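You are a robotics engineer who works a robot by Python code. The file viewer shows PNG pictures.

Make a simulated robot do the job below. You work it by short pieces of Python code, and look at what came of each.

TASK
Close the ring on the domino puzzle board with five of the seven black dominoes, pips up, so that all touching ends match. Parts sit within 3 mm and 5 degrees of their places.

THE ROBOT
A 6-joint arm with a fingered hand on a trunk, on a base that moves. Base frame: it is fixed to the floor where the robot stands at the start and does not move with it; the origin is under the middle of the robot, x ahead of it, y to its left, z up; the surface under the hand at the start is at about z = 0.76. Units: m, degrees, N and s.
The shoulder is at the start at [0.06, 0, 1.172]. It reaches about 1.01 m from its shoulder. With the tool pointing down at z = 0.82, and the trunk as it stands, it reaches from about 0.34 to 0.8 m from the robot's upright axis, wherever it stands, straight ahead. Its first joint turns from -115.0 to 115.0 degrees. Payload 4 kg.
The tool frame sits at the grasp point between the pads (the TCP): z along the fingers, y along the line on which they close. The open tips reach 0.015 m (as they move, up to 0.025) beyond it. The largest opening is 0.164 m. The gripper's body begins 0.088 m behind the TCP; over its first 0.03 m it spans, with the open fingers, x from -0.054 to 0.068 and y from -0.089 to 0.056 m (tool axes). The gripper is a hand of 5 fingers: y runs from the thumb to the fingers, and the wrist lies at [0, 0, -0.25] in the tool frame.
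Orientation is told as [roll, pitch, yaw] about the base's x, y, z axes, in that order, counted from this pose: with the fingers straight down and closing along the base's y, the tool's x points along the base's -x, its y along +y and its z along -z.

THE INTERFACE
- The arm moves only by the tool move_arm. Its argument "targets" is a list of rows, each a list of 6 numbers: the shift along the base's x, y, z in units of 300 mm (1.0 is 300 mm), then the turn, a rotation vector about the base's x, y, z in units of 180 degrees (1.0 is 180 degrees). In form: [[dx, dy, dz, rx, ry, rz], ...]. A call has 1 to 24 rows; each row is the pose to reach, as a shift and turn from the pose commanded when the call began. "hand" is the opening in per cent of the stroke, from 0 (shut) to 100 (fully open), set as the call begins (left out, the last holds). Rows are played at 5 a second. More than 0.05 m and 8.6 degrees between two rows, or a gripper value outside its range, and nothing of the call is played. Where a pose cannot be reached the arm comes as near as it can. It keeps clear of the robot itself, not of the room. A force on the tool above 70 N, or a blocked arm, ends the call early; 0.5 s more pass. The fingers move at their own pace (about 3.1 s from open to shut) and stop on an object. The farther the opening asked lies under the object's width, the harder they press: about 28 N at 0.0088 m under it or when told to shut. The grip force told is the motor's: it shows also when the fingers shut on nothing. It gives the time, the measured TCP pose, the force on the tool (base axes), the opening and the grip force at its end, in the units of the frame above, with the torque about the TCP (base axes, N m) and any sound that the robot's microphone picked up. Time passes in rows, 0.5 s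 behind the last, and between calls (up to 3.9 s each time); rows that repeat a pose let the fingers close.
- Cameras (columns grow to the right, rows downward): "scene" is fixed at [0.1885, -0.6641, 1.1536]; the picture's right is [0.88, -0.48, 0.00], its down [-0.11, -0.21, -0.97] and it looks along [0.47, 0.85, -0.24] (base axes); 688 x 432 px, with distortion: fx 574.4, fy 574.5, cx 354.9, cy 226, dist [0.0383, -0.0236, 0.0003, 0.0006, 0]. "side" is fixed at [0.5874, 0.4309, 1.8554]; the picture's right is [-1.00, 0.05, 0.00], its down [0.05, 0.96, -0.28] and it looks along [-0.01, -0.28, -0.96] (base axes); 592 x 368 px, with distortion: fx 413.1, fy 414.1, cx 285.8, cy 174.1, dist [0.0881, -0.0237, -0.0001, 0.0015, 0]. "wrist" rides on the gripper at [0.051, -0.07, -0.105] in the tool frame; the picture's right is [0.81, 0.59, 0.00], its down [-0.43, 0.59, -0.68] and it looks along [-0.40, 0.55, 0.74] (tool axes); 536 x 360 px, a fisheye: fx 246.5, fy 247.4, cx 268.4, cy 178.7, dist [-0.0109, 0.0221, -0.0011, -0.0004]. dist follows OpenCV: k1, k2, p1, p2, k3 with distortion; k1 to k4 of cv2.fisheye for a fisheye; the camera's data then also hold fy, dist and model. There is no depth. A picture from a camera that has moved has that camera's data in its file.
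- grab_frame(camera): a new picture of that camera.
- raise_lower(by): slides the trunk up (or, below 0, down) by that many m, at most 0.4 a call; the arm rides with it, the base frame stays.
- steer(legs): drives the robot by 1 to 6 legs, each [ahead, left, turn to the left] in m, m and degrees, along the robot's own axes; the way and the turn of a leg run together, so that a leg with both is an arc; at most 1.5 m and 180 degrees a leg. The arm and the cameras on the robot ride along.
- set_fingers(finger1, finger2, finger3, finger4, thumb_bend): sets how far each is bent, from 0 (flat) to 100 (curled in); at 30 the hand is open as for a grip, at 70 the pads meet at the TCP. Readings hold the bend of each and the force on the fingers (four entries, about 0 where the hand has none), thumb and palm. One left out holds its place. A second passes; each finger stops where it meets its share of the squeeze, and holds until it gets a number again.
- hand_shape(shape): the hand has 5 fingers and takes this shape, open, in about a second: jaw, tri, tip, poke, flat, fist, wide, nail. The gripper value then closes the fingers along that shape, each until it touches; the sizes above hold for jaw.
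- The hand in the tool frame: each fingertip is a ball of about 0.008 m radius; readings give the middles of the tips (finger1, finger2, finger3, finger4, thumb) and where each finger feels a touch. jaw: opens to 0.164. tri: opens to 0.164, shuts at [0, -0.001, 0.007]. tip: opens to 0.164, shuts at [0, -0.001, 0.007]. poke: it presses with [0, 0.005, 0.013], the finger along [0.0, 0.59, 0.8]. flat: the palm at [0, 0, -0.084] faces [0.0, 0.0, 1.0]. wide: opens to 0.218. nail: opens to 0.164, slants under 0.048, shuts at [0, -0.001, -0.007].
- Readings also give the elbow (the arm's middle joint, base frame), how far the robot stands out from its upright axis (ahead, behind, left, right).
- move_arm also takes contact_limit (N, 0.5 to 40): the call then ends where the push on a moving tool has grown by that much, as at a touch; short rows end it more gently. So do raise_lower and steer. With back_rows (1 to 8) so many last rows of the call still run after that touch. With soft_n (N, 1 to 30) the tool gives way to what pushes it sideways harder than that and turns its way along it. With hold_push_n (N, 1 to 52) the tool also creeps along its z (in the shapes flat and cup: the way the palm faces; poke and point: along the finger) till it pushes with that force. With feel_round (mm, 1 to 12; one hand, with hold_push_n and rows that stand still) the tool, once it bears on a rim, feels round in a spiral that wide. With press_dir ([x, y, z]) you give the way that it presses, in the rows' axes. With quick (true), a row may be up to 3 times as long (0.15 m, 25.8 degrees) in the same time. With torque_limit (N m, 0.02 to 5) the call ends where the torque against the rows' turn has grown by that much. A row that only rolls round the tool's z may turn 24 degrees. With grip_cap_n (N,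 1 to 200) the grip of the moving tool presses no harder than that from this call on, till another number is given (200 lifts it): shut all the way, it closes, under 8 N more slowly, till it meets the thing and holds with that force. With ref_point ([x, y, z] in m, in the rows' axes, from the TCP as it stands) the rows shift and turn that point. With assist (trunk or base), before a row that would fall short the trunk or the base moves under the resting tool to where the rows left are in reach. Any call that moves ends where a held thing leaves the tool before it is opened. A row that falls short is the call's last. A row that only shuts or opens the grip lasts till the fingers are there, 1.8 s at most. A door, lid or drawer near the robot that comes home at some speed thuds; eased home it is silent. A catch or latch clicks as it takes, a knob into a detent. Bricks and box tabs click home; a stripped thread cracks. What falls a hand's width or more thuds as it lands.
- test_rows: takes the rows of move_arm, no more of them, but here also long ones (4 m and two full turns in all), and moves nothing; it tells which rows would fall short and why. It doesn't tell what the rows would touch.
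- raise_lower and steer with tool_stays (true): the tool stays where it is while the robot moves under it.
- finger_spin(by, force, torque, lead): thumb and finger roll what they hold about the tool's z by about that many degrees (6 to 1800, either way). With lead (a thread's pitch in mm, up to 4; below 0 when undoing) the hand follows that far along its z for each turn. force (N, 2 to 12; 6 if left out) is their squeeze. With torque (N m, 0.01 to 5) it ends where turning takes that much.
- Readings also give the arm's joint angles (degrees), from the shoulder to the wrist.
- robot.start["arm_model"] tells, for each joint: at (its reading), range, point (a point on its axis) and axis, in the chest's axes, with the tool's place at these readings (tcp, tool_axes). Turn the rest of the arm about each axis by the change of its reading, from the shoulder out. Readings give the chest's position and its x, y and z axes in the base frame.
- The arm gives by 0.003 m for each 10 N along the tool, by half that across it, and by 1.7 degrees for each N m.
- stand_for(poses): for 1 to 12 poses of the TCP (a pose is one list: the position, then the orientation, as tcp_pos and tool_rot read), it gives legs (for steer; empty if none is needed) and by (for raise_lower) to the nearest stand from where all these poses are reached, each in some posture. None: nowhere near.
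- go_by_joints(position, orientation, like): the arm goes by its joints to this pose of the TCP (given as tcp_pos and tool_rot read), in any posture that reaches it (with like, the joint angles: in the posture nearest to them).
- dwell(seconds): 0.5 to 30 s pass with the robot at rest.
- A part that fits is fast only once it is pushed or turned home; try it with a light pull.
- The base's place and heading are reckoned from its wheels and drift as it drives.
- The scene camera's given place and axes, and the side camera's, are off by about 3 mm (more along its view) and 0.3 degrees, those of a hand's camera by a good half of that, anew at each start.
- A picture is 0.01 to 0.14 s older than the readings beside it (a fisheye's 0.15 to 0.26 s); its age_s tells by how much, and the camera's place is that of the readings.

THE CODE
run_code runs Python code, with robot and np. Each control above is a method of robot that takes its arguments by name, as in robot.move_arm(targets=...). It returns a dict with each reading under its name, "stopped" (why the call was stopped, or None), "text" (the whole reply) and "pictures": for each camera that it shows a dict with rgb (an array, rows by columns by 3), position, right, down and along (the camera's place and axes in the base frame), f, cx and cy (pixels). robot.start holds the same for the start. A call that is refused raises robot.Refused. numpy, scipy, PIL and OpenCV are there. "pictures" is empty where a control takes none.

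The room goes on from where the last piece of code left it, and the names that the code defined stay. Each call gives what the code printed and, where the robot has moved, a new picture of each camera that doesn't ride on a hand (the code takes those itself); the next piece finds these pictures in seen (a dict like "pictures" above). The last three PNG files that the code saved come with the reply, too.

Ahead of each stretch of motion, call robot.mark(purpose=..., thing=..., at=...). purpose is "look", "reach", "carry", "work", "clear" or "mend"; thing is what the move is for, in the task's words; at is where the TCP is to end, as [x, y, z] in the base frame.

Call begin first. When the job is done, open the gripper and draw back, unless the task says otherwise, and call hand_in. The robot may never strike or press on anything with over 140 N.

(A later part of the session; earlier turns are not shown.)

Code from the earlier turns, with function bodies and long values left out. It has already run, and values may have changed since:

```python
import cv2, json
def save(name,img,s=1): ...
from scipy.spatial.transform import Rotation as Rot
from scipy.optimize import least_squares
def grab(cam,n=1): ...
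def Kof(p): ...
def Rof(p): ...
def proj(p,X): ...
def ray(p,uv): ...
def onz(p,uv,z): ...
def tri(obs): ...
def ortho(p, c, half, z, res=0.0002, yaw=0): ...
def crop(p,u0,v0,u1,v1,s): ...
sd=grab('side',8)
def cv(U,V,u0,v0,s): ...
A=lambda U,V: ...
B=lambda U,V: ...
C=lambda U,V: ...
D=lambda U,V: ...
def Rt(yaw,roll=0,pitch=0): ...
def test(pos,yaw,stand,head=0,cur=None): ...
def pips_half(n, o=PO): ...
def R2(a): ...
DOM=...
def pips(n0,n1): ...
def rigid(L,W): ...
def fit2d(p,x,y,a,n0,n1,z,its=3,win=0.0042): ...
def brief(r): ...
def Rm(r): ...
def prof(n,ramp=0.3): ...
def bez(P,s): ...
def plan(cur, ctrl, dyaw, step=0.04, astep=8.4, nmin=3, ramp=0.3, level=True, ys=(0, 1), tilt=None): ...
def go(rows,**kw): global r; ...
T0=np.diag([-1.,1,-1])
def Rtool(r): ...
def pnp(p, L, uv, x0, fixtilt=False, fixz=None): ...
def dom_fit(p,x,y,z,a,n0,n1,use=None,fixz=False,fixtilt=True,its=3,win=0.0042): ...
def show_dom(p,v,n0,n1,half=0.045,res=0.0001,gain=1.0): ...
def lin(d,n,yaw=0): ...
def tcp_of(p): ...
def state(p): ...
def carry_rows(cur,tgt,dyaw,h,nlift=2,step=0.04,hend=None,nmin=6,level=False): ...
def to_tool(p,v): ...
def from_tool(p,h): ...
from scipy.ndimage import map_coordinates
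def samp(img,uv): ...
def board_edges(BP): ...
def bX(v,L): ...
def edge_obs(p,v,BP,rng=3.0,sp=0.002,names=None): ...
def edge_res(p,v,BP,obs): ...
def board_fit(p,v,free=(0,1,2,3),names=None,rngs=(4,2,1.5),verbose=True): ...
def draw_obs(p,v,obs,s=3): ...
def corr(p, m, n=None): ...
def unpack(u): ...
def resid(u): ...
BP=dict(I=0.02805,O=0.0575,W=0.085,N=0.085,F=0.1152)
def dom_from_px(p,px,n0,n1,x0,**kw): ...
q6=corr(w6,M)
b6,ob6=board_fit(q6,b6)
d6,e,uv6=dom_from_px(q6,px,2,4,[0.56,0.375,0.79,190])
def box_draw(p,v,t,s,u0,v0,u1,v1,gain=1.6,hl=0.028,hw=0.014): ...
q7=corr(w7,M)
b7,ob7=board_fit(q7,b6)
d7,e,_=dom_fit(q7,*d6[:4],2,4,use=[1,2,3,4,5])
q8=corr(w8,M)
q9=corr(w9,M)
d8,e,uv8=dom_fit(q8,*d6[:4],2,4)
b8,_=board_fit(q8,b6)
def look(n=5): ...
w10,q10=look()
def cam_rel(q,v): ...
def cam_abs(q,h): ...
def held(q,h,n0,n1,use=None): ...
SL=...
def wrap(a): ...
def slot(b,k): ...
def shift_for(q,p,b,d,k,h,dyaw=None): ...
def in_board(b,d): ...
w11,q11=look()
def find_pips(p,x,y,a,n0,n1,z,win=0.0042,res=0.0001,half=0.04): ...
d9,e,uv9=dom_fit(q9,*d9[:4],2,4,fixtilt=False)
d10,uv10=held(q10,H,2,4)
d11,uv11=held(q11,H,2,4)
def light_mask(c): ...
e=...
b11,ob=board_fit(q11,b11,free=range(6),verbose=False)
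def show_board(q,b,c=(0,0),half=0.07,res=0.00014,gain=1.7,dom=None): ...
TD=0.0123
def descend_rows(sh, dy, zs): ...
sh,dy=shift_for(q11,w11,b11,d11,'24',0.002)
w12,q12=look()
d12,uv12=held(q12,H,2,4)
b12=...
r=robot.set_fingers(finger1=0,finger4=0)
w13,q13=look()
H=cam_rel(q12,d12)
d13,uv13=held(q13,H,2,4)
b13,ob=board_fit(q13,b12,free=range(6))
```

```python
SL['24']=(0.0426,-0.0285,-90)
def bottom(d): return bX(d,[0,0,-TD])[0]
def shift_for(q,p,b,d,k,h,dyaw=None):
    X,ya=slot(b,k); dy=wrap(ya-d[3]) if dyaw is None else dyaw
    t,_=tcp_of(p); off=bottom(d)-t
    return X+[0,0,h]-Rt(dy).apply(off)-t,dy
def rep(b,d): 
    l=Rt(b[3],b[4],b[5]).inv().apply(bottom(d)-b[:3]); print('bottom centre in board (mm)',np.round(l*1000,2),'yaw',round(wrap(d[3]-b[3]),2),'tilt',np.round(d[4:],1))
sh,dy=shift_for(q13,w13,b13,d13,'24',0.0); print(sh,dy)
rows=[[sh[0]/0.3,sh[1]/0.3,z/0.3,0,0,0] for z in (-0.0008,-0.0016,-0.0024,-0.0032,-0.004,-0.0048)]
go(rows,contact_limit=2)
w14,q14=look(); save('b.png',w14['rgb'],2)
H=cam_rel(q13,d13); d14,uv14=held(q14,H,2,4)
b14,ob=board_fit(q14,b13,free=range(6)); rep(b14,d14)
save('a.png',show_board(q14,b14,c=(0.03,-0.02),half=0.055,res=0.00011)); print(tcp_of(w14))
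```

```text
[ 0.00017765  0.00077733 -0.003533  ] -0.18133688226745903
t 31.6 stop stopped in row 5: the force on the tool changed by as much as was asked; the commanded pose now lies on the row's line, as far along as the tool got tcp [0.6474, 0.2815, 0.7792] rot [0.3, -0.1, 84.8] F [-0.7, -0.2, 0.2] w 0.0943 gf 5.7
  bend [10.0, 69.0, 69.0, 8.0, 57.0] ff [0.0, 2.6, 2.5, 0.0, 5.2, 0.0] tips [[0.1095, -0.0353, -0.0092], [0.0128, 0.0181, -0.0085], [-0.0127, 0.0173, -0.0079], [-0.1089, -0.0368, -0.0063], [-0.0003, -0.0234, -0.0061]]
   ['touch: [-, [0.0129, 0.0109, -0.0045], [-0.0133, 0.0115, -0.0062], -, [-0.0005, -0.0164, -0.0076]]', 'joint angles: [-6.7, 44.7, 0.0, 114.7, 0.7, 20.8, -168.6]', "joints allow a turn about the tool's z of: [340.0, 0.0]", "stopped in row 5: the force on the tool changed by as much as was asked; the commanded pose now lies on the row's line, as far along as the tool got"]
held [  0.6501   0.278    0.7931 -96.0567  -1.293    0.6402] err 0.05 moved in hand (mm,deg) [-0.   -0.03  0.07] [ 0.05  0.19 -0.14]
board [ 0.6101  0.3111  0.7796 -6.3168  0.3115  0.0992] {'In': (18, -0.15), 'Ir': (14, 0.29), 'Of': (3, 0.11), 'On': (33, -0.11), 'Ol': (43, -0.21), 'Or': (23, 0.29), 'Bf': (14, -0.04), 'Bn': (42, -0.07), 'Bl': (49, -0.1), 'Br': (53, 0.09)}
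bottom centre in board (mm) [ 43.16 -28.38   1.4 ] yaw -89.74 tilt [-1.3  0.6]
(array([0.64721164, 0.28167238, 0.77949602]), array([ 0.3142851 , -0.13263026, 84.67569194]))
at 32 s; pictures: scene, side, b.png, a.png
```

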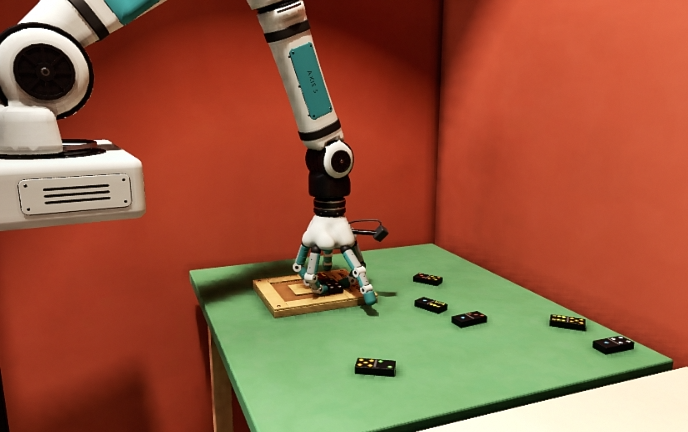

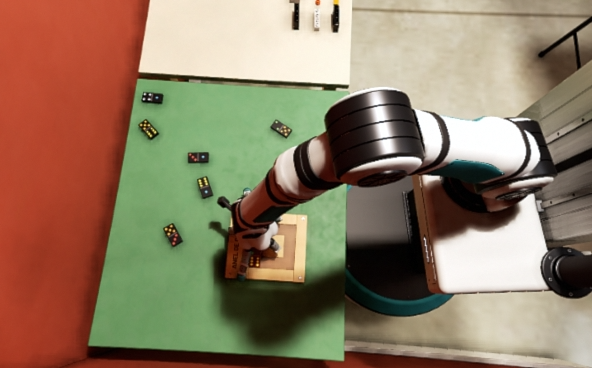

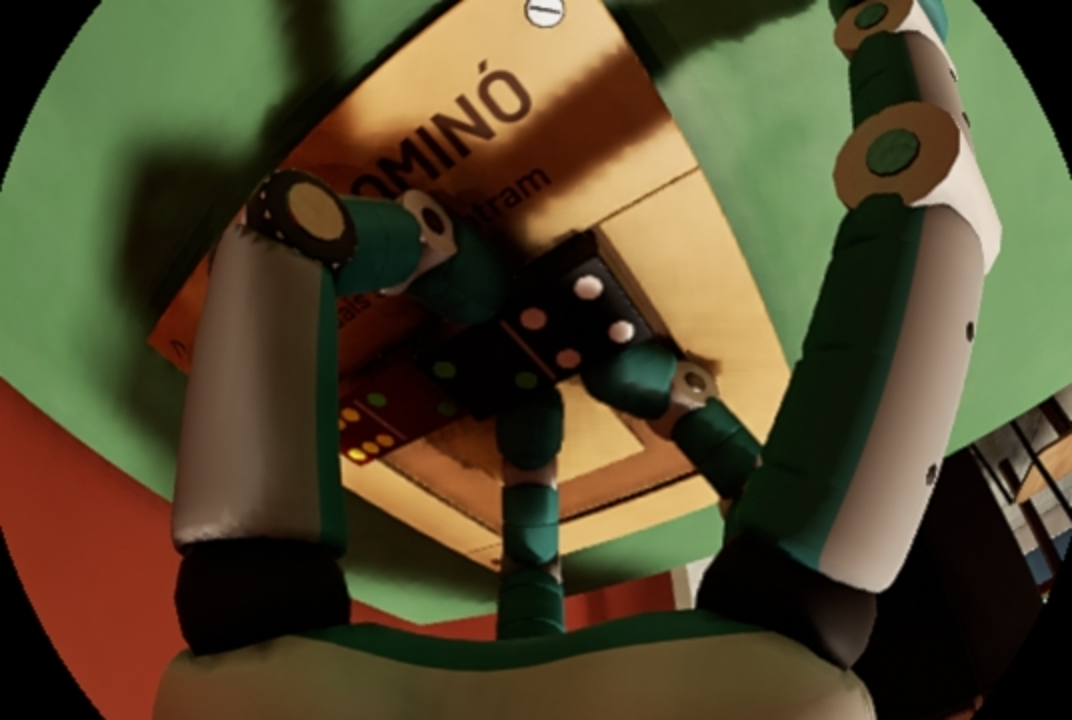

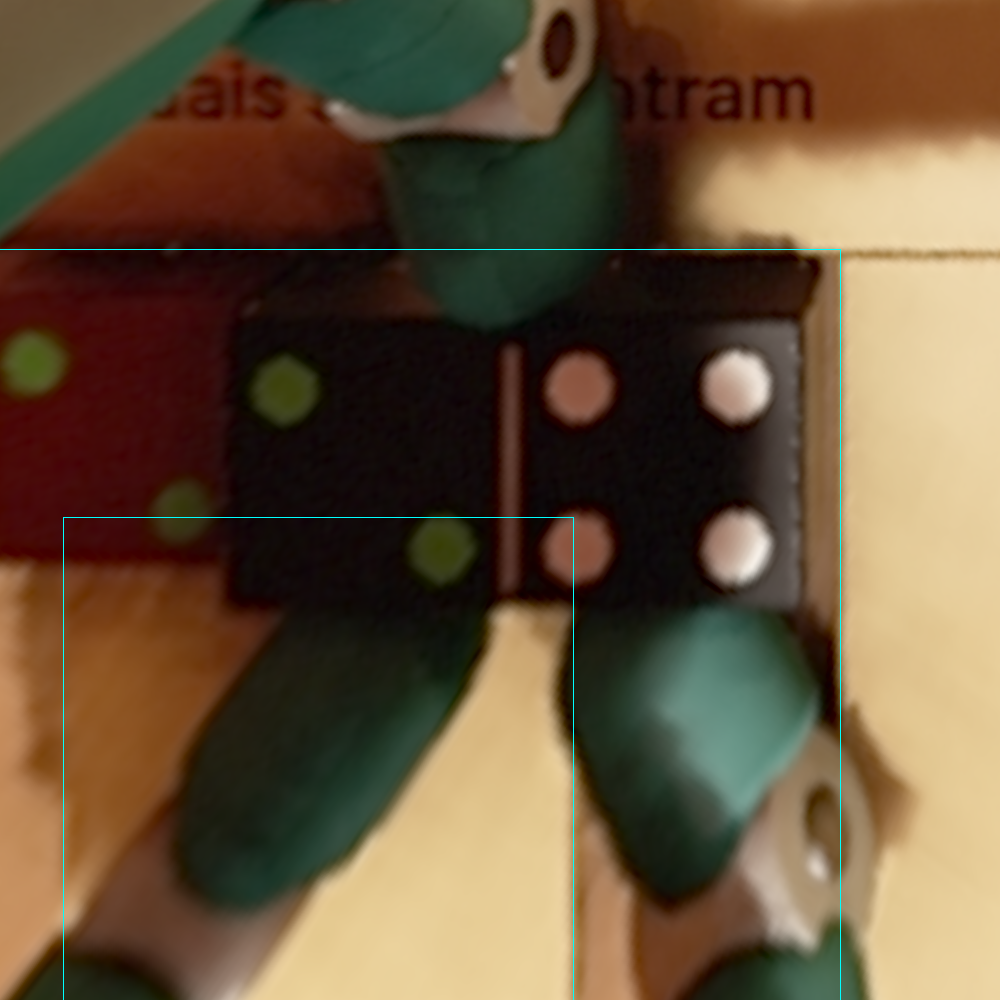

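```python
go([[-0.0006/0.3,0,-0.0002/0.3,0,0,0]])
w15,q15=look()
H=cam_rel(q14,d14); d15,uv15=held(q15,H,2,4)
b15,ob=board_fit(q15,b14,free=range(6)); rep(b15,d15)
l=Rt(b15[3],b15[4],b15[5]).inv().apply(bottom(d15)-b15[:3])*1000
if abs(l[0]-42.6)<0.4 and abs(l[1]+28.5)<0.6:
    robot.mark(purpose='clear',thing='black domino 2-4',at=[0.647,0.281,0.80])
    go([[0,0,0,0,0,0],[0,0,0,0,0,0]],hand=24); print(r['shape'])
    w16,q16=look(); save('b.png',w16['rgb'],2)
    d16,uv16=held(q16,H,2,4); b16,ob=board_fit(q16,b15,free=range(6)); rep(b16,d16)
```

```text
t 32.1 stop None tcp [0.6469, 0.2819, 0.7793] rot [0.3, -0.1, 84.8] F [-0.6, 0.8, -0.1] w 0.0944 gf 5.3
  bend [10.0, 69.0, 69.0, 3.0, 57.0] ff [0.1, 2.6, 2.6, 0.0, 5.0, 0.1] tips [[0.1095, -0.0353, -0.0092], [0.0128, 0.0181, -0.0085], [-0.0127, 0.0173, -0.0079], [-0.1104, -0.0363, -0.0076], [-0.0003, -0.0234, -0.0061]]
   ['touch: [-, [0.0122, 0.0107, -0.0046], [-0.0128, 0.0108, -0.0056], -, [-0.0005, -0.0169, -0.007]]', 'joint angles: [-6.7, 44.7, 0.0, 114.8, 0.7, 20.8, -168.5]', "joints allow a turn about the tool's z of: [340.0, 0.0]"]
held [  0.6495   0.2783   0.7931 -96.077   -1.3621   0.6695] err 0.06 moved in hand (mm,deg) [-0.03  0.02 -0.06] [-0.02 -0.06  0.06]
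board [ 0.6095  0.3114  0.7797 -6.3345  0.3568  0.0914] {'In': (18, -0.14), 'Il': (1, -0.42), 'Ir': (13, 0.25), 'Of': (2, -0.18), 'On': (33, -0.12), 'Ol': (43, -0.24), 'Or': (24, 0.27), 'Bf': (15, -0.05), 'Bn': (42, -0.04), 'Bl': (49, -0.13), 'Br': (53, 0.1)}
bottom centre in board (mm) [ 43.14 -28.33   1.42] yaw -89.74 tilt [-1.4  0.7]
at 32 s; pictures: scene, side
```

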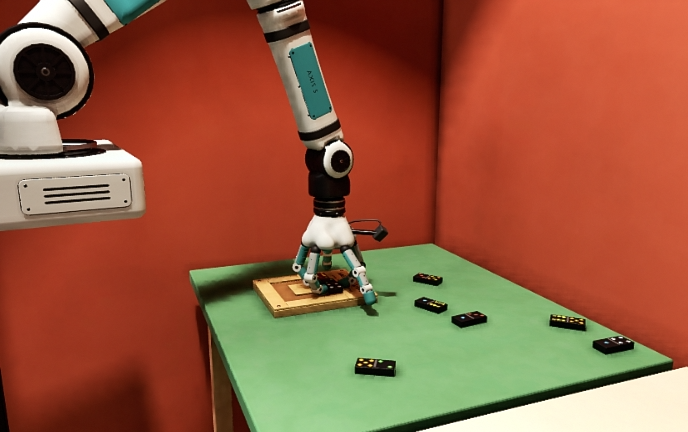

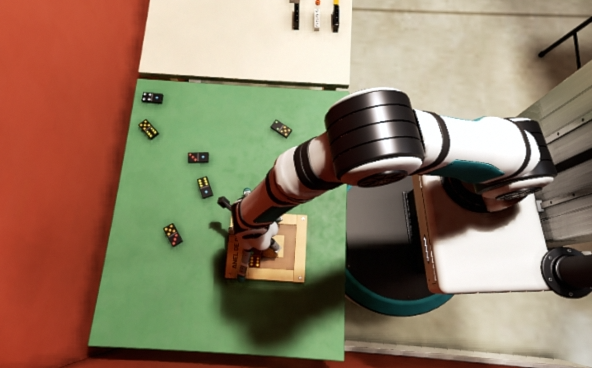

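```python
g=robot.grab_frame(camera='wrist'); print(g['text'],g['taken'],g['pictures']['wrist']['age_s'])
w15,q15=look()
d15,uv15=held(q15,H,2,4)
b15,ob=board_fit(q15,b14,free=range(6)); rep(b15,d15); print(tcp_of(w15))
```

```text
taken  0.175
held [  0.6495   0.2783   0.7931 -96.0883  -1.3816   0.6925] err 0.06 moved in hand (mm,deg) [-0.04  0.04 -0.08] [-0.04 -0.08  0.08]
board [ 0.6095  0.3114  0.7797 -6.3484  0.3452  0.0905] {'In': (18, -0.14), 'Il': (1, -0.43), 'Ir': (14, 0.23), 'Of': (2, -0.15), 'On': (33, -0.12), 'Ol': (43, -0.24), 'Or': (23, 0.27), 'Bf': (15, -0.05), 'Bn': (42, -0.05), 'Bl': (49, -0.13), 'Br': (54, 0.07)}
bottom centre in board (mm) [ 43.11 -28.31   1.38] yaw -89.74 tilt [-1.4  0.7]
(array([0.64668375, 0.28201597, 0.77959655]), array([ 0.32579508, -0.10505579, 84.6801869 ]))
at 32 s; pictures: none, as the robot has not moved
```

```python
go([[-0.0007/0.3,0,-0.0002/0.3,0,0,0]]*2)
w15,q15=look()
d15,uv15=held(q15,H,2,4)
b15,ob=board_fit(q15,b14,free=range(6)); rep(b15,d15); print(tcp_of(w15))
l=Rt(b15[3],b15[4],b15[5]).inv().apply(bottom(d15)-b15[:3])*1000
if abs(l[0]-42.6)<0.45 and abs(l[1]+28.5)<0.6:
    robot.mark(purpose='clear',thing='black domino 2-4',at=[0.647,0.281,0.80])
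    go([[0,0,0,0,0,0],[0,0,0,0,0,0]],hand=24); print(r['shape'])
    w16,q16=look(); save('b.png',w16['rgb'],2)
    d16,uv16=held(q16,H,2,4); b16,ob=board_fit(q16,b15,free=range(6)); rep(b16,d16)
```

```text
t 32.7 stop None tcp [0.6456, 0.2811, 0.7784] rot [0.3, -0.2, 84.8] F [1.0, 0.1, 2.4] w 0.0949 gf 6.3
  bend [10.0, 69.0, 69.0, 9.0, 57.0] ff [0.0, 2.7, 2.6, 0.3, 6.9, 0.0] tips [[0.1086, -0.0357, -0.009], [0.0128, 0.0181, -0.0085], [-0.0127, 0.0173, -0.0079], [-0.1084, -0.0349, -0.0066], [-0.0003, -0.0234, -0.0061]]
   ['touch: [-, [0.0135, 0.0107, -0.0047], [-0.0125, 0.0107, -0.006], [-0.1081, -0.0349, 0.0012], [0.0001, -0.0196, -0.0049]]', 'joint angles: [-6.7, 44.7, 0.0, 115.0, 0.8, 20.4, -168.6]', "joints allow a turn about the tool's z of: [340.0, 0.0]"]
held [  0.6487   0.279    0.794  -96.0014  -1.0346   0.5616] err 0.05 moved in hand (mm,deg) [ 0.02 -0.01  0.05] [-0.06  0.18 -0.  ]
board [ 0.6094  0.3113  0.7806 -6.1773  0.2717  0.0696] {'In': (18, -0.1), 'Ir': (13, 0.3), 'Of': (3, -0.05), 'On': (33, -0.09), 'Ol': (42, -0.21), 'Or': (25, 0.31), 'Bf': (13, -0.05), 'Bn': (41, -0.04), 'Bl': (48, -0.12), 'Br': (51, 0.11)}
bottom centre in board (mm) [ 42.35 -27.73   1.22] yaw -89.82 tilt [-1.   0.6]
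(array([0.64582472, 0.28268868, 0.78033033]), array([ 0.23252036, -0.05389651, 84.78950241]))
at 33 s; pictures: scene, side
```

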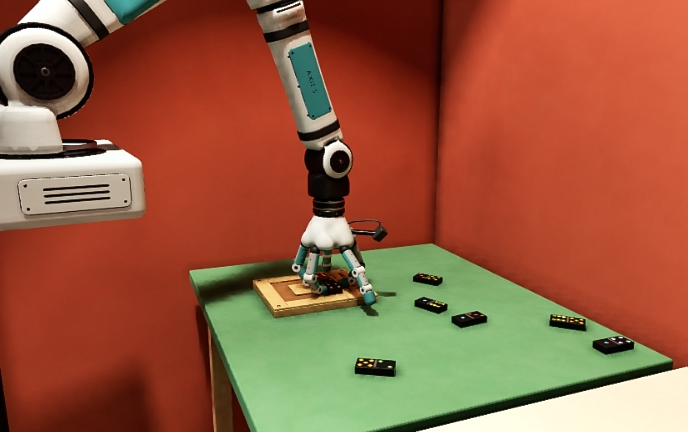

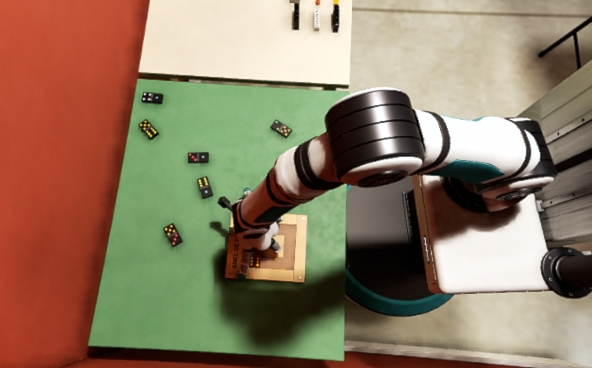

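```python
robot.mark(purpose='clear',thing='black domino 2-4',at=[0.646,0.282,0.80])
go([[0,0,0,0,0,0],[0,0,0.0005/0.3,0,0,0],[0,0,0.001/0.3,0,0,0]],hand=24); print(r['shape'])
w16,q16=look(); save('b.png',w16['rgb'],2)
g=cam_abs(q16,H); g[2]-=0.004
d16,e,uv=dom_fit(q16,*g[:4],2,4,fixtilt=False); print(e); b16,ob=board_fit(q16,b15,free=range(6)); rep(b16,d16)
```

```text
t 34.6 stop None tcp [0.6459, 0.2816, 0.7787] rot [0.3, -0.1, 84.8] F [-0.3, 0.1, 1.5] w 0.0402 gf 0.1
  bend [10.0, 65.0, 66.0, 9.0, 53.0] ff [0.1, 0.0, 0.0, 0.3, 1.6, 0.0] tips [[0.1086, -0.0357, -0.009], [0.0159, 0.022, -0.0071], [-0.0172, 0.0219, -0.0081], [-0.1084, -0.0349, -0.0066], [-0.0001, -0.0293, -0.0069]]
   ['touch: [-, -, -, -, [0.0008, -0.0275, 0.0007]]', 'joint angles: [-6.8, 44.7, 0.0, 114.9, 0.7, 20.6, -168.5]', "joints allow a turn about the tool's z of: [340.0, 0.0]"]
nail
0.09620970584857787
board [ 0.61    0.3116  0.7808 -6.2128  0.1955  0.0453] {'In': (18, -0.11), 'Ir': (20, 0.27), 'Of': (7, -0.08), 'On': (34, -0.14), 'Ol': (43, -0.22), 'Or': (24, 0.31), 'Bf': (13, -0.02), 'Bn': (43, -0.1), 'Bl': (51, -0.12), 'Br': (51, 0.06)}
bottom centre in board (mm) [ 43.26 -27.91  -3.39] yaw -90.72 tilt [0.4 0.2]
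at 35 s; pictures: scene, side, b.png
```

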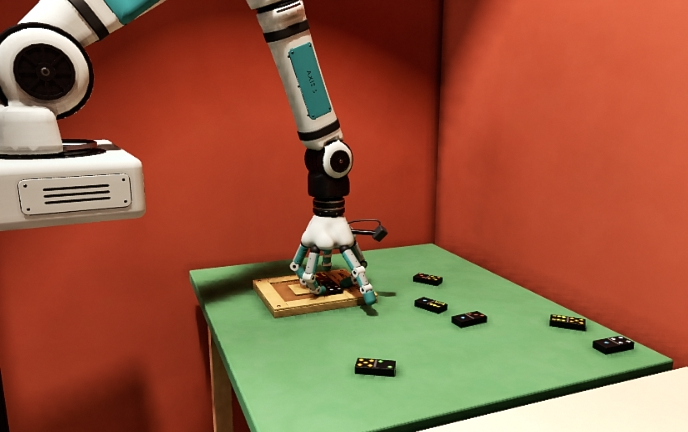

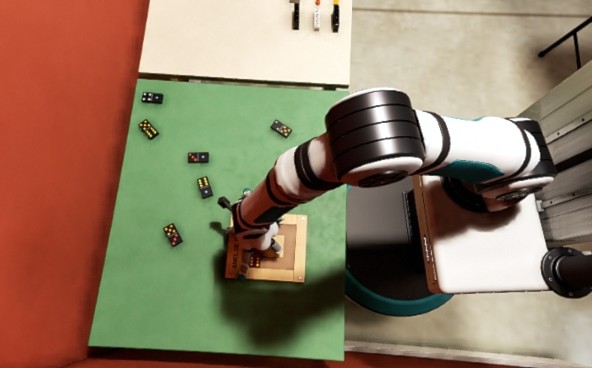

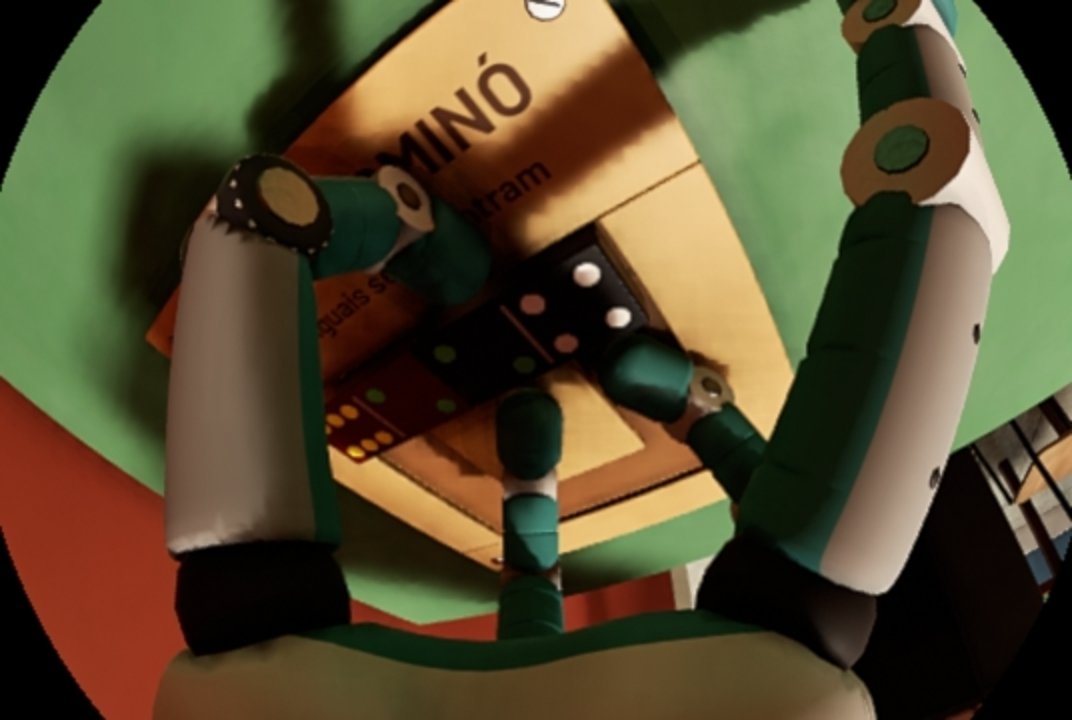

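```python
cur=state(w16); tgt=np.array([0.755,-0.138,0.865])
rows=carry_rows(cur,tgt,-7.0-cur['tool_rot'][2],0.11,nlift=2,hend=0.0,step=0.045,level=True)
print(len(rows)); print(np.round(np.array(rows)[:4,[0,1,2,5]]*[300,300,300,180],1)); print(robot.test_rows(targets=rows)['text'][:200])
def test2(pos,yaw,shift):
    d=(np.array(pos)-[shift[0],shift[1],0]-cur['tcp_pos'])/0.3
    return robot.test_rows(targets=[list(d*k/2)+[0,0,(yaw-cur['tool_rot'][2])*k/2/180] for k in (1,2)])['text'].split('\n')[0][:200]
for k,(p,y) in {'p41':([0.935,-0.126,0.762],-7),'p41h':([0.935,-0.126,0.85],-7),'d2':([0.599,0.271,0.779],-6),'d2h':([0.599,0.271,0.82],-6),'p56':([0.954,-0.034,0.762],-50),'d5':([0.608,0.352,0.82],-186)}.items():
    print(k,test2(p,y,(0.114,0.012)))
```

```text
17
[[  0.1  -0.5   8.5  -0. ]
 [  1.6  -6.3  28.2  -0. ]
 [  5.7 -21.9  48.   -1.6]
 [ 11.7 -45.4  63.1  -5.9]]
every row is in reach
fingertips at the last pose, as now bent (base frame): [[0.642, -0.162, 0.872], [0.742, -0.116, 0.87], [0.774, -0.12, 0.872], [0.858, -0.188, 0.871], [0.751, -0.17, 0.871]]
p41 every row is in reach
p41h every row is in reach
d2 every row is in reach
d2h every row is in reach
p56 every row is in reach
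d5 every row is in reach
at 35 s; pictures: scene, side
```

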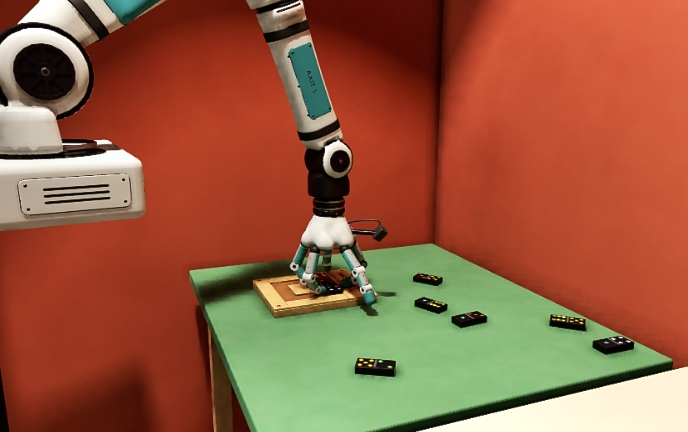

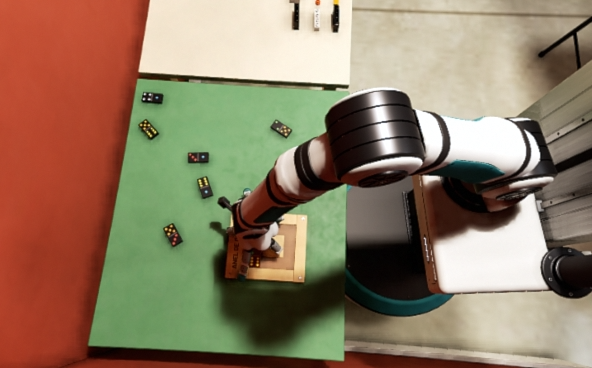

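```python
robot.mark(purpose='reach',thing='black domino 4-1',at=[0.935,-0.126,0.763])
go(rows,grip_cap_n=200)
w17,q17=look(); save('a.png',w17['rgb'],2)
r=robot.set_fingers(finger4=100); brief(r)
```

```text
t 39.1 stop None tcp [0.756, -0.1407, 0.8622] rot [0.0, -0.5, -6.9] F [-0.8, 0.5, 0.2] w 0.0395 gf 0.1
  bend [0.0, 65.0, 65.0, 0.0, 54.0] ff [0.0, 0.0, 0.1, 0.0, 0.1, 0.1] tips [[0.1126, -0.0357, -0.0118], [0.0159, 0.022, -0.0071], [-0.0168, 0.0227, -0.0072], [-0.113, -0.0359, -0.0114], [-0.0001, -0.0286, -0.0087]]
   ['joint angles: [33.4, 57.5, 0.0, 69.8, 0.2, 52.2, -116.4]', "joints allow a turn about the tool's z of: [280.0, -50.0]"]
t 40.4 stop None tcp [0.7559, -0.1406, 0.8621] rot [0.0, -0.5, -6.9] F [0.2, 0.2, -0.3] w 0.098 gf 0.1
  bend [0.0, 65.0, 65.0, 38.0, 54.0] ff [0.1, 0.0, 0.1, 0.0, 0.0, 0.0] tips [[0.1126, -0.0357, -0.0118], [0.0159, 0.022, -0.0071], [-0.0168, 0.0227, -0.0072], [-0.0677, -0.0218, 0.0116], [-0.0001, -0.0286, -0.0087]]
   ['mean force: [0.01, 0.2, 0.26]', 'joint angles: [33.4, 57.5, 0.0, 69.8, 0.2, 52.2, -116.4]']
at 40 s; pictures: scene, side, a.png
```

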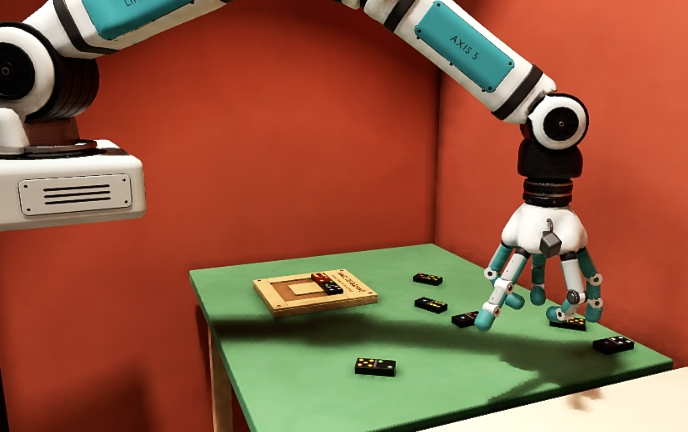

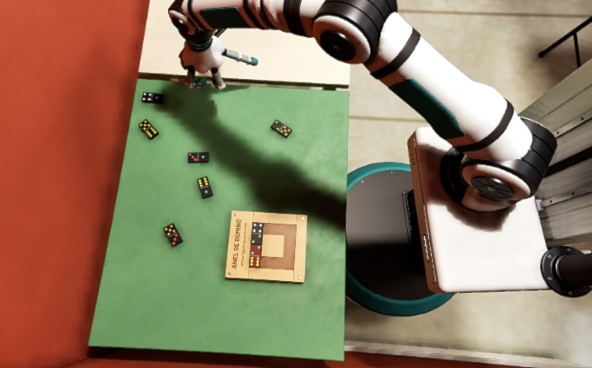

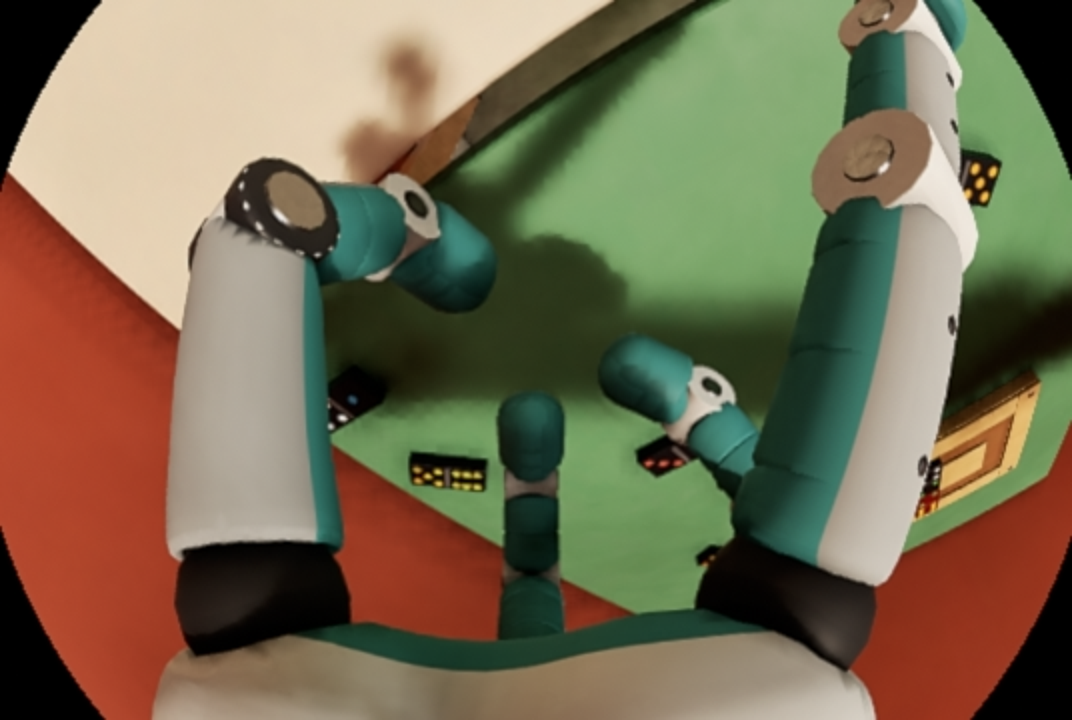

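```python
r=robot.steer(legs=[[0.115,0.014,0]]); brief(r); print(r['robot x, y, heading'],r['chest position'])
w18,q18=look(); save('a.png',w18['rgb'],2)
s1=grab('scene',6); save('c.png',crop(s1,520,170,688,380,5))
```

```text
t 42.4 stop None tcp [0.8675, -0.1278, 0.8631] rot [0.0, -0.5, -6.9] F [0.1, -0.6, 0.3] w 0.098 gf 0.2
  bend [0.0, 65.0, 65.0, 88.0, 51.0] ff [0.0, 0.0, 0.1, 0.1, 0.1, 0.0] tips [[0.1126, -0.0357, -0.0118], [0.0159, 0.022, -0.0071], [-0.0168, 0.0227, -0.0072], [0.0148, 0.005, -0.0244], [0.0005, -0.0283, -0.0069]]
   ['joint angles: [33.4, 57.5, 0.0, 69.8, 0.2, 52.2, -116.4]']
[0.2475, 0.2392, 0.1] [0.2507, 0.2354, 1.1712]
at 42 s; pictures: scene, side, a.png, c.png
```

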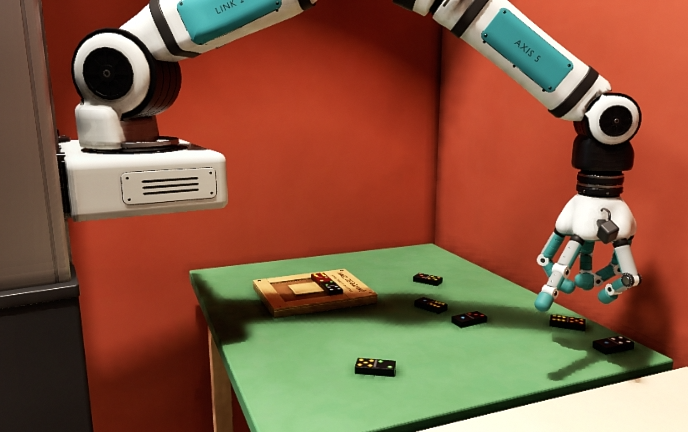

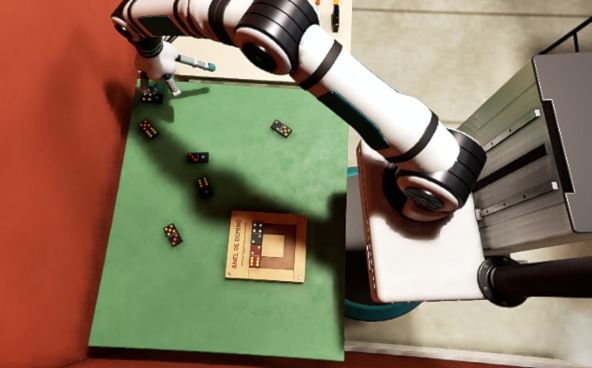

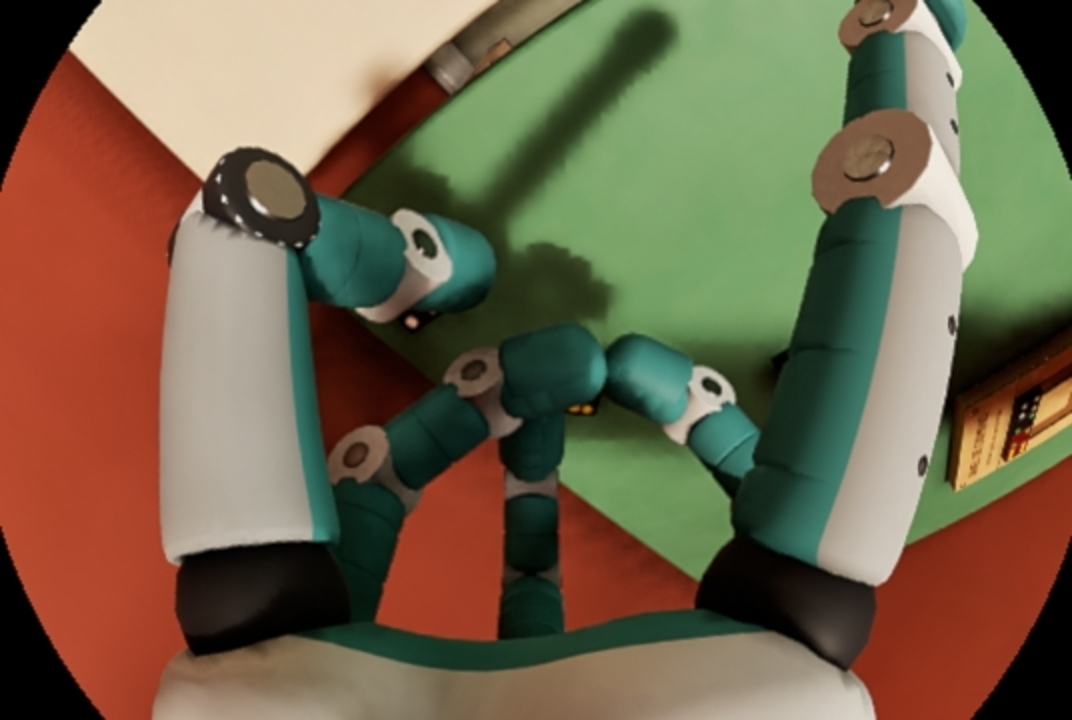

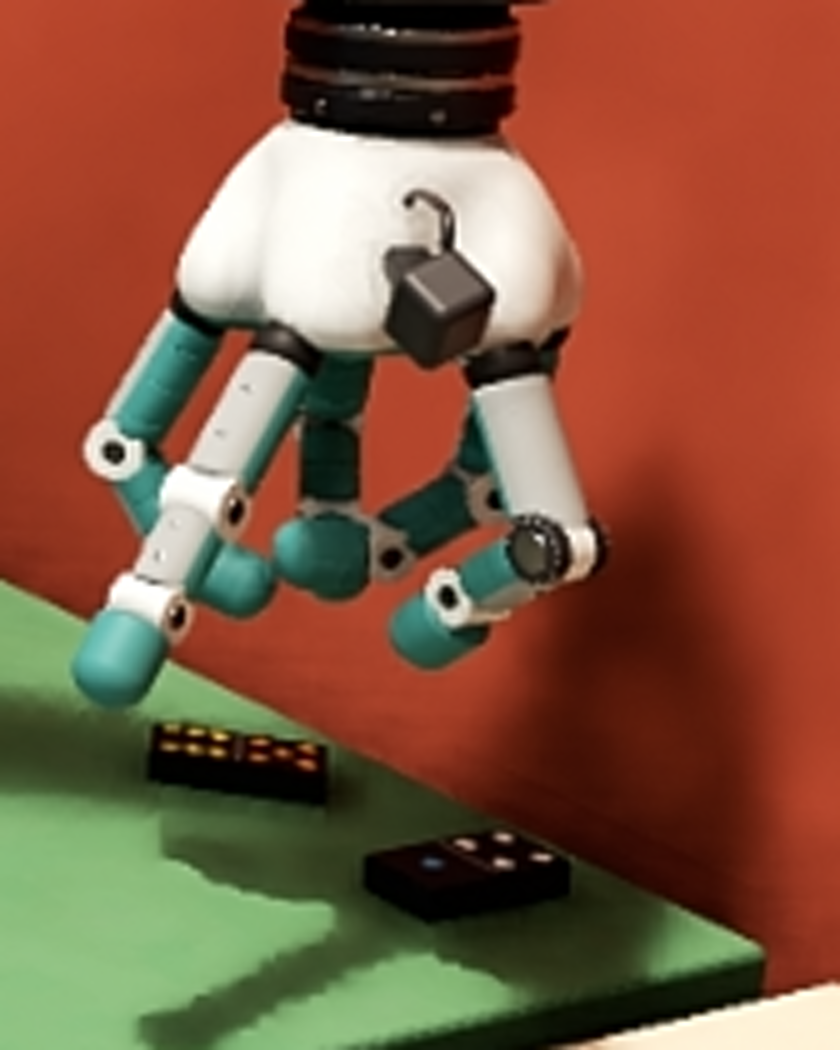

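```python
w18,q18=look(); save('a.png',w18['rgb'],2); print(tcp_of(w18))
s1=grab('scene',6); save('c.png',crop(s1,520,170,688,380,5))
save('b.png',crop(w18,195,0,275,65,12))
print(robot.test_rows(targets=[[0,0,0,0,0,0]])['text'])
```

```text
(array([ 0.86630608, -0.1275798 ,  0.86272788]), array([-0.09358804, -0.27524818, -7.07581761]))
every row is in reach
fingertips at the last pose, as now bent (base frame): [[0.751, -0.15, 0.873], [0.854, -0.104, 0.869], [0.887, -0.107, 0.87], [0.853, -0.121, 0.886], [0.864, -0.155, 0.87]]
at 42 s; pictures: scene, side, a.png, c.png, b.png
```

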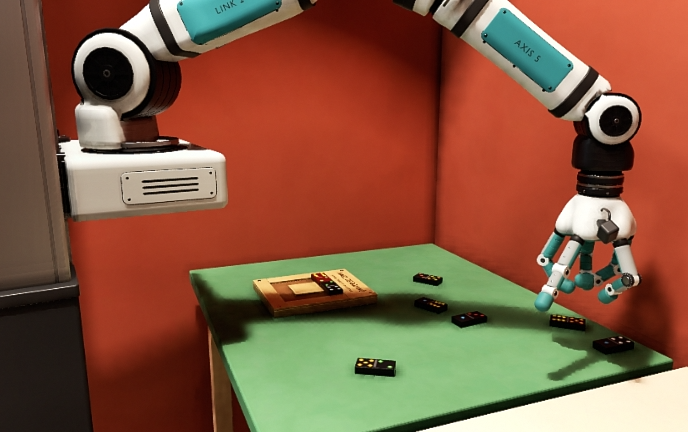

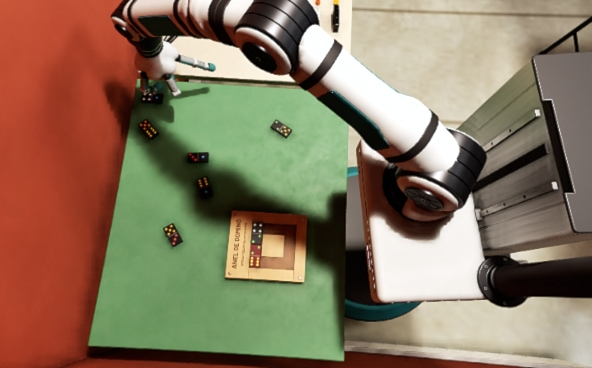

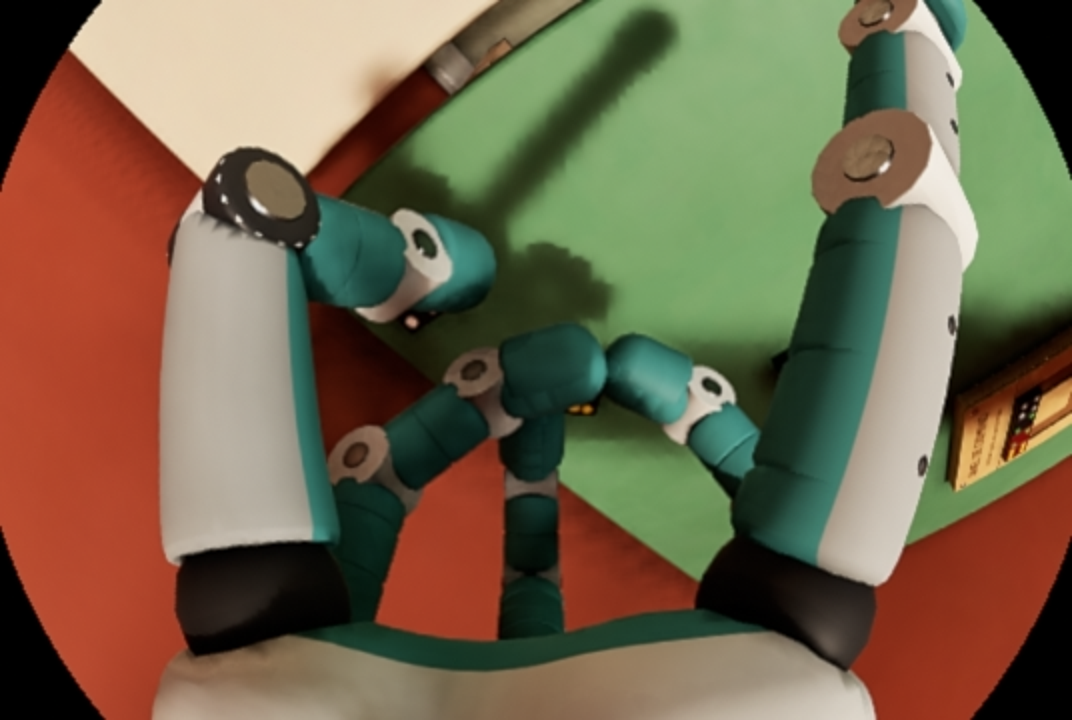

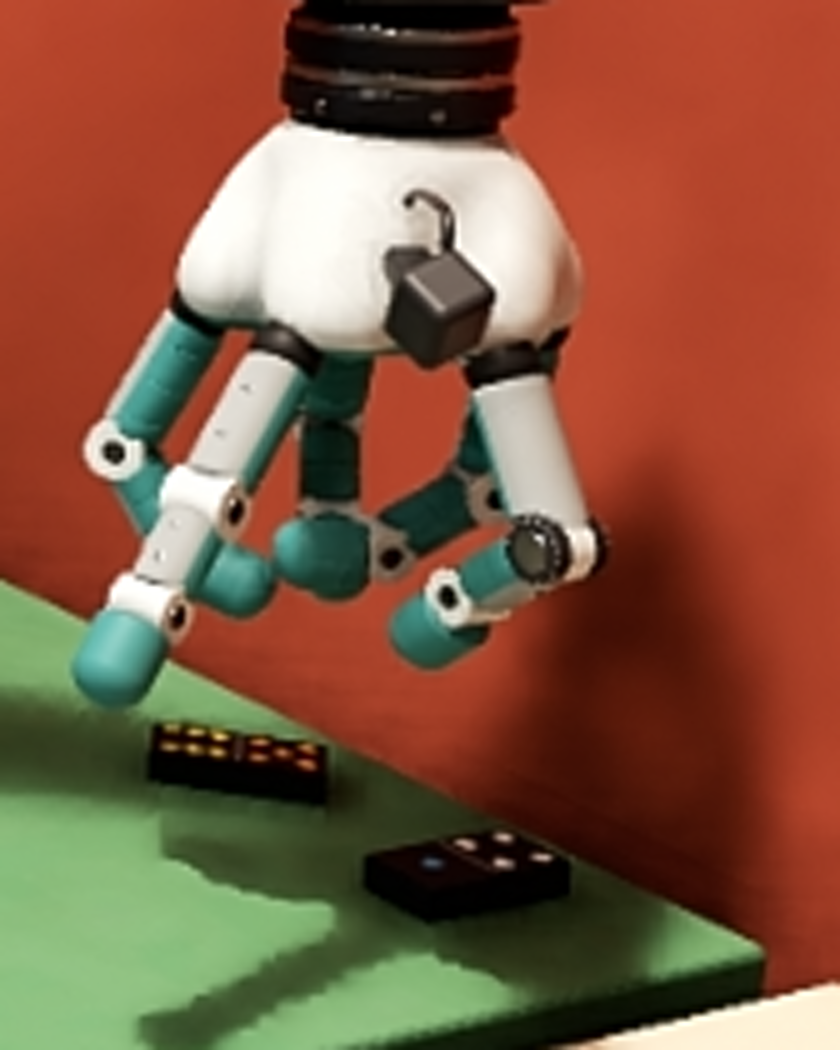

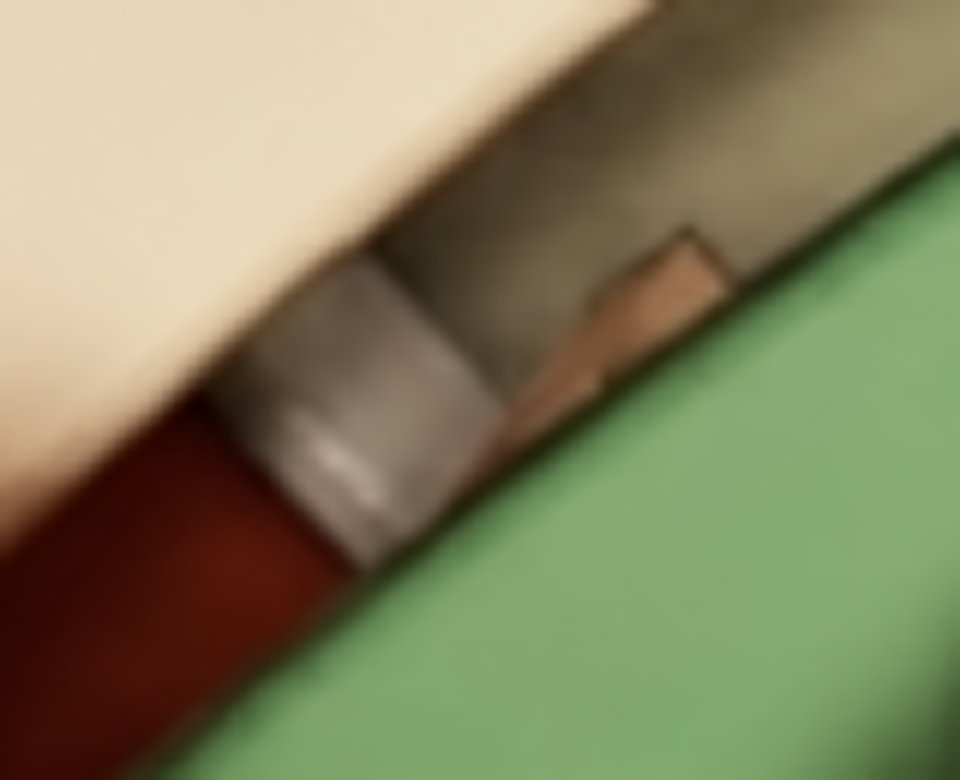

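```python
E=lambda U,V:cv(U,V,195,0,12)
n=np.array([np.cos(np.radians(-6.4)),np.sin(np.radians(-6.4))])
dom41=np.array([0.941,-0.128])
print('foot from domino',(onz(q18,[E(430,325)],0.0)[0,:2]-dom41)@n, 'side',(onz(sd,[C(635,366)],0)[0,:2]-np.array(DOM['14'][:2]))@n)
for z in (0.06,0.08,0.1,0.12,0.15): print(z,'top',(onz(q18,[E(290,485)],z)[0,:2]-dom41)@n,(onz(sd,[C(580,364)],z)[0,:2]-np.array(DOM['14'][:2]))@n)
print('leg',(onz(q18,[E(690,230),E(590,305)],0.0)[:,:2]-dom41)@n,'table edge',(np.array([0.9874,-0.196])-np.array(DOM['14'][:2]))@n)
F=lambda U,V:cv(U,V,520,170,5); G=lambda U,V:cv(U,V,0,0,2)
t,e=tcp_of(w18); Rtl=Rot.from_euler('xyz',e,degrees=True).as_matrix()@T0
def toolpt(a,b):
    X,res=tri([(q18,a),(s1,b)]); return np.round(Rtl.T@(X-t)*1000,1),res
print('f4 dip',toolpt(G(473,370),F(391,556)),'f4 pip',toolpt(G(355,457),F(490,497)))
print('thumb dip',toolpt(G(425,243),F(448,597)),'f2 dip',G(712,385))
print('f4 tip',toolpt(G(572,362),F(305,548)))
b18,_=board_fit(q18,b16,rngs=(5,3,2))
```

```text
foot from domino 0.06369325335718823 side 0.06433961931415616
0.06 top 0.11635551660411675 0.10712868878722341
0.08 top 0.1109654975420779 0.10130229332107867
0.1 top 0.10557547848003906 0.095475897854934
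0.12 top 0.10018545941800044 0.0896495023887894
0.15 top 0.09210043082494229 0.08090990918957239
leg [-0.0185927   0.02082141] table edge 0.05148020905580036
f4 dip (array([ -9.9,  -9.9, -18.1]), [array([-2.19,  0.1 ]), array([-0.83,  0.03])]) f4 pip (array([-43.1, -14. , -33.3]), [array([ 1.42, -0.26]), array([ 0.54, -0.12])])
thumb dip (array([  4.3, -43.4, -18.5]), [array([-5.94,  0.42]), array([-1.93,  0.18])]) f2 dip [355.75 192.25]
f4 tip (array([ 12.6,  -0.5, -20.7]), [array([-2.01, -0.49]), array([-0.71, -0.19])])
board [ 0.6064  0.3104  0.7791 -6.3709  0.1955  0.0453] {'If': (4, -0.18), 'Il': (16, -0.11), 'Ir': (13, -0.04), 'Of': (44, -0.02), 'Ol': (34, -0.33), 'Bf': (66, -0.01), 'Bl': (66, -0.05)}
at 42 s; pictures: none, as the robot has not moved
```

```python
cur=state(w18); tgt=np.array([0.931,-0.1255,0.790])
rows=plan(cur,[[0.915,-0.126,0.85],tgt+[0,0,0.025],tgt],0.0,step=0.02)
print(len(rows),robot.test_rows(targets=rows)['text'][:60])
go(rows,grip_cap_n=5)
w19,q19=look(); save('a.png',w19['rgb'],2); print(tcp_of(w19))
s1=grab('scene',6); save('c.png',crop(s1,540,220,688,380,6))
save('b.png',show_dom(q19,[0.938,-0.129,0.7743,-7],1,4,gain=1.7))
```

```text
8 every row is in reach
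fingertips at the last pose, as now be
t 44.4 stop None tcp [0.9345, -0.125, 0.7919] rot [0.0, -0.2, -6.8] F [0.5, -0.2, 0.2] w 0.098 gf 0.0
  bend [0.0, 65.0, 65.0, 97.0, 51.0] ff [0.1, 0.1, 0.0, 0.0, 0.0, 0.0] tips [[0.1126, -0.0357, -0.0118], [0.0159, 0.022, -0.0071], [-0.0168, 0.0227, -0.0072], [0.0206, 0.0074, -0.0405], [0.0005, -0.0283, -0.0069]]
   ['joint angles: [30.3, 76.7, 0.0, 44.0, 0.1, 59.1, -113.3]', "joints allow a turn about the tool's z of: [280.0, -60.0]"]
(array([ 0.9338097 , -0.12399435,  0.78990835]), array([-0.04228286,  0.04243204, -6.95632384]))
at 44 s; pictures: scene, side, a.png, c.png, b.png
```

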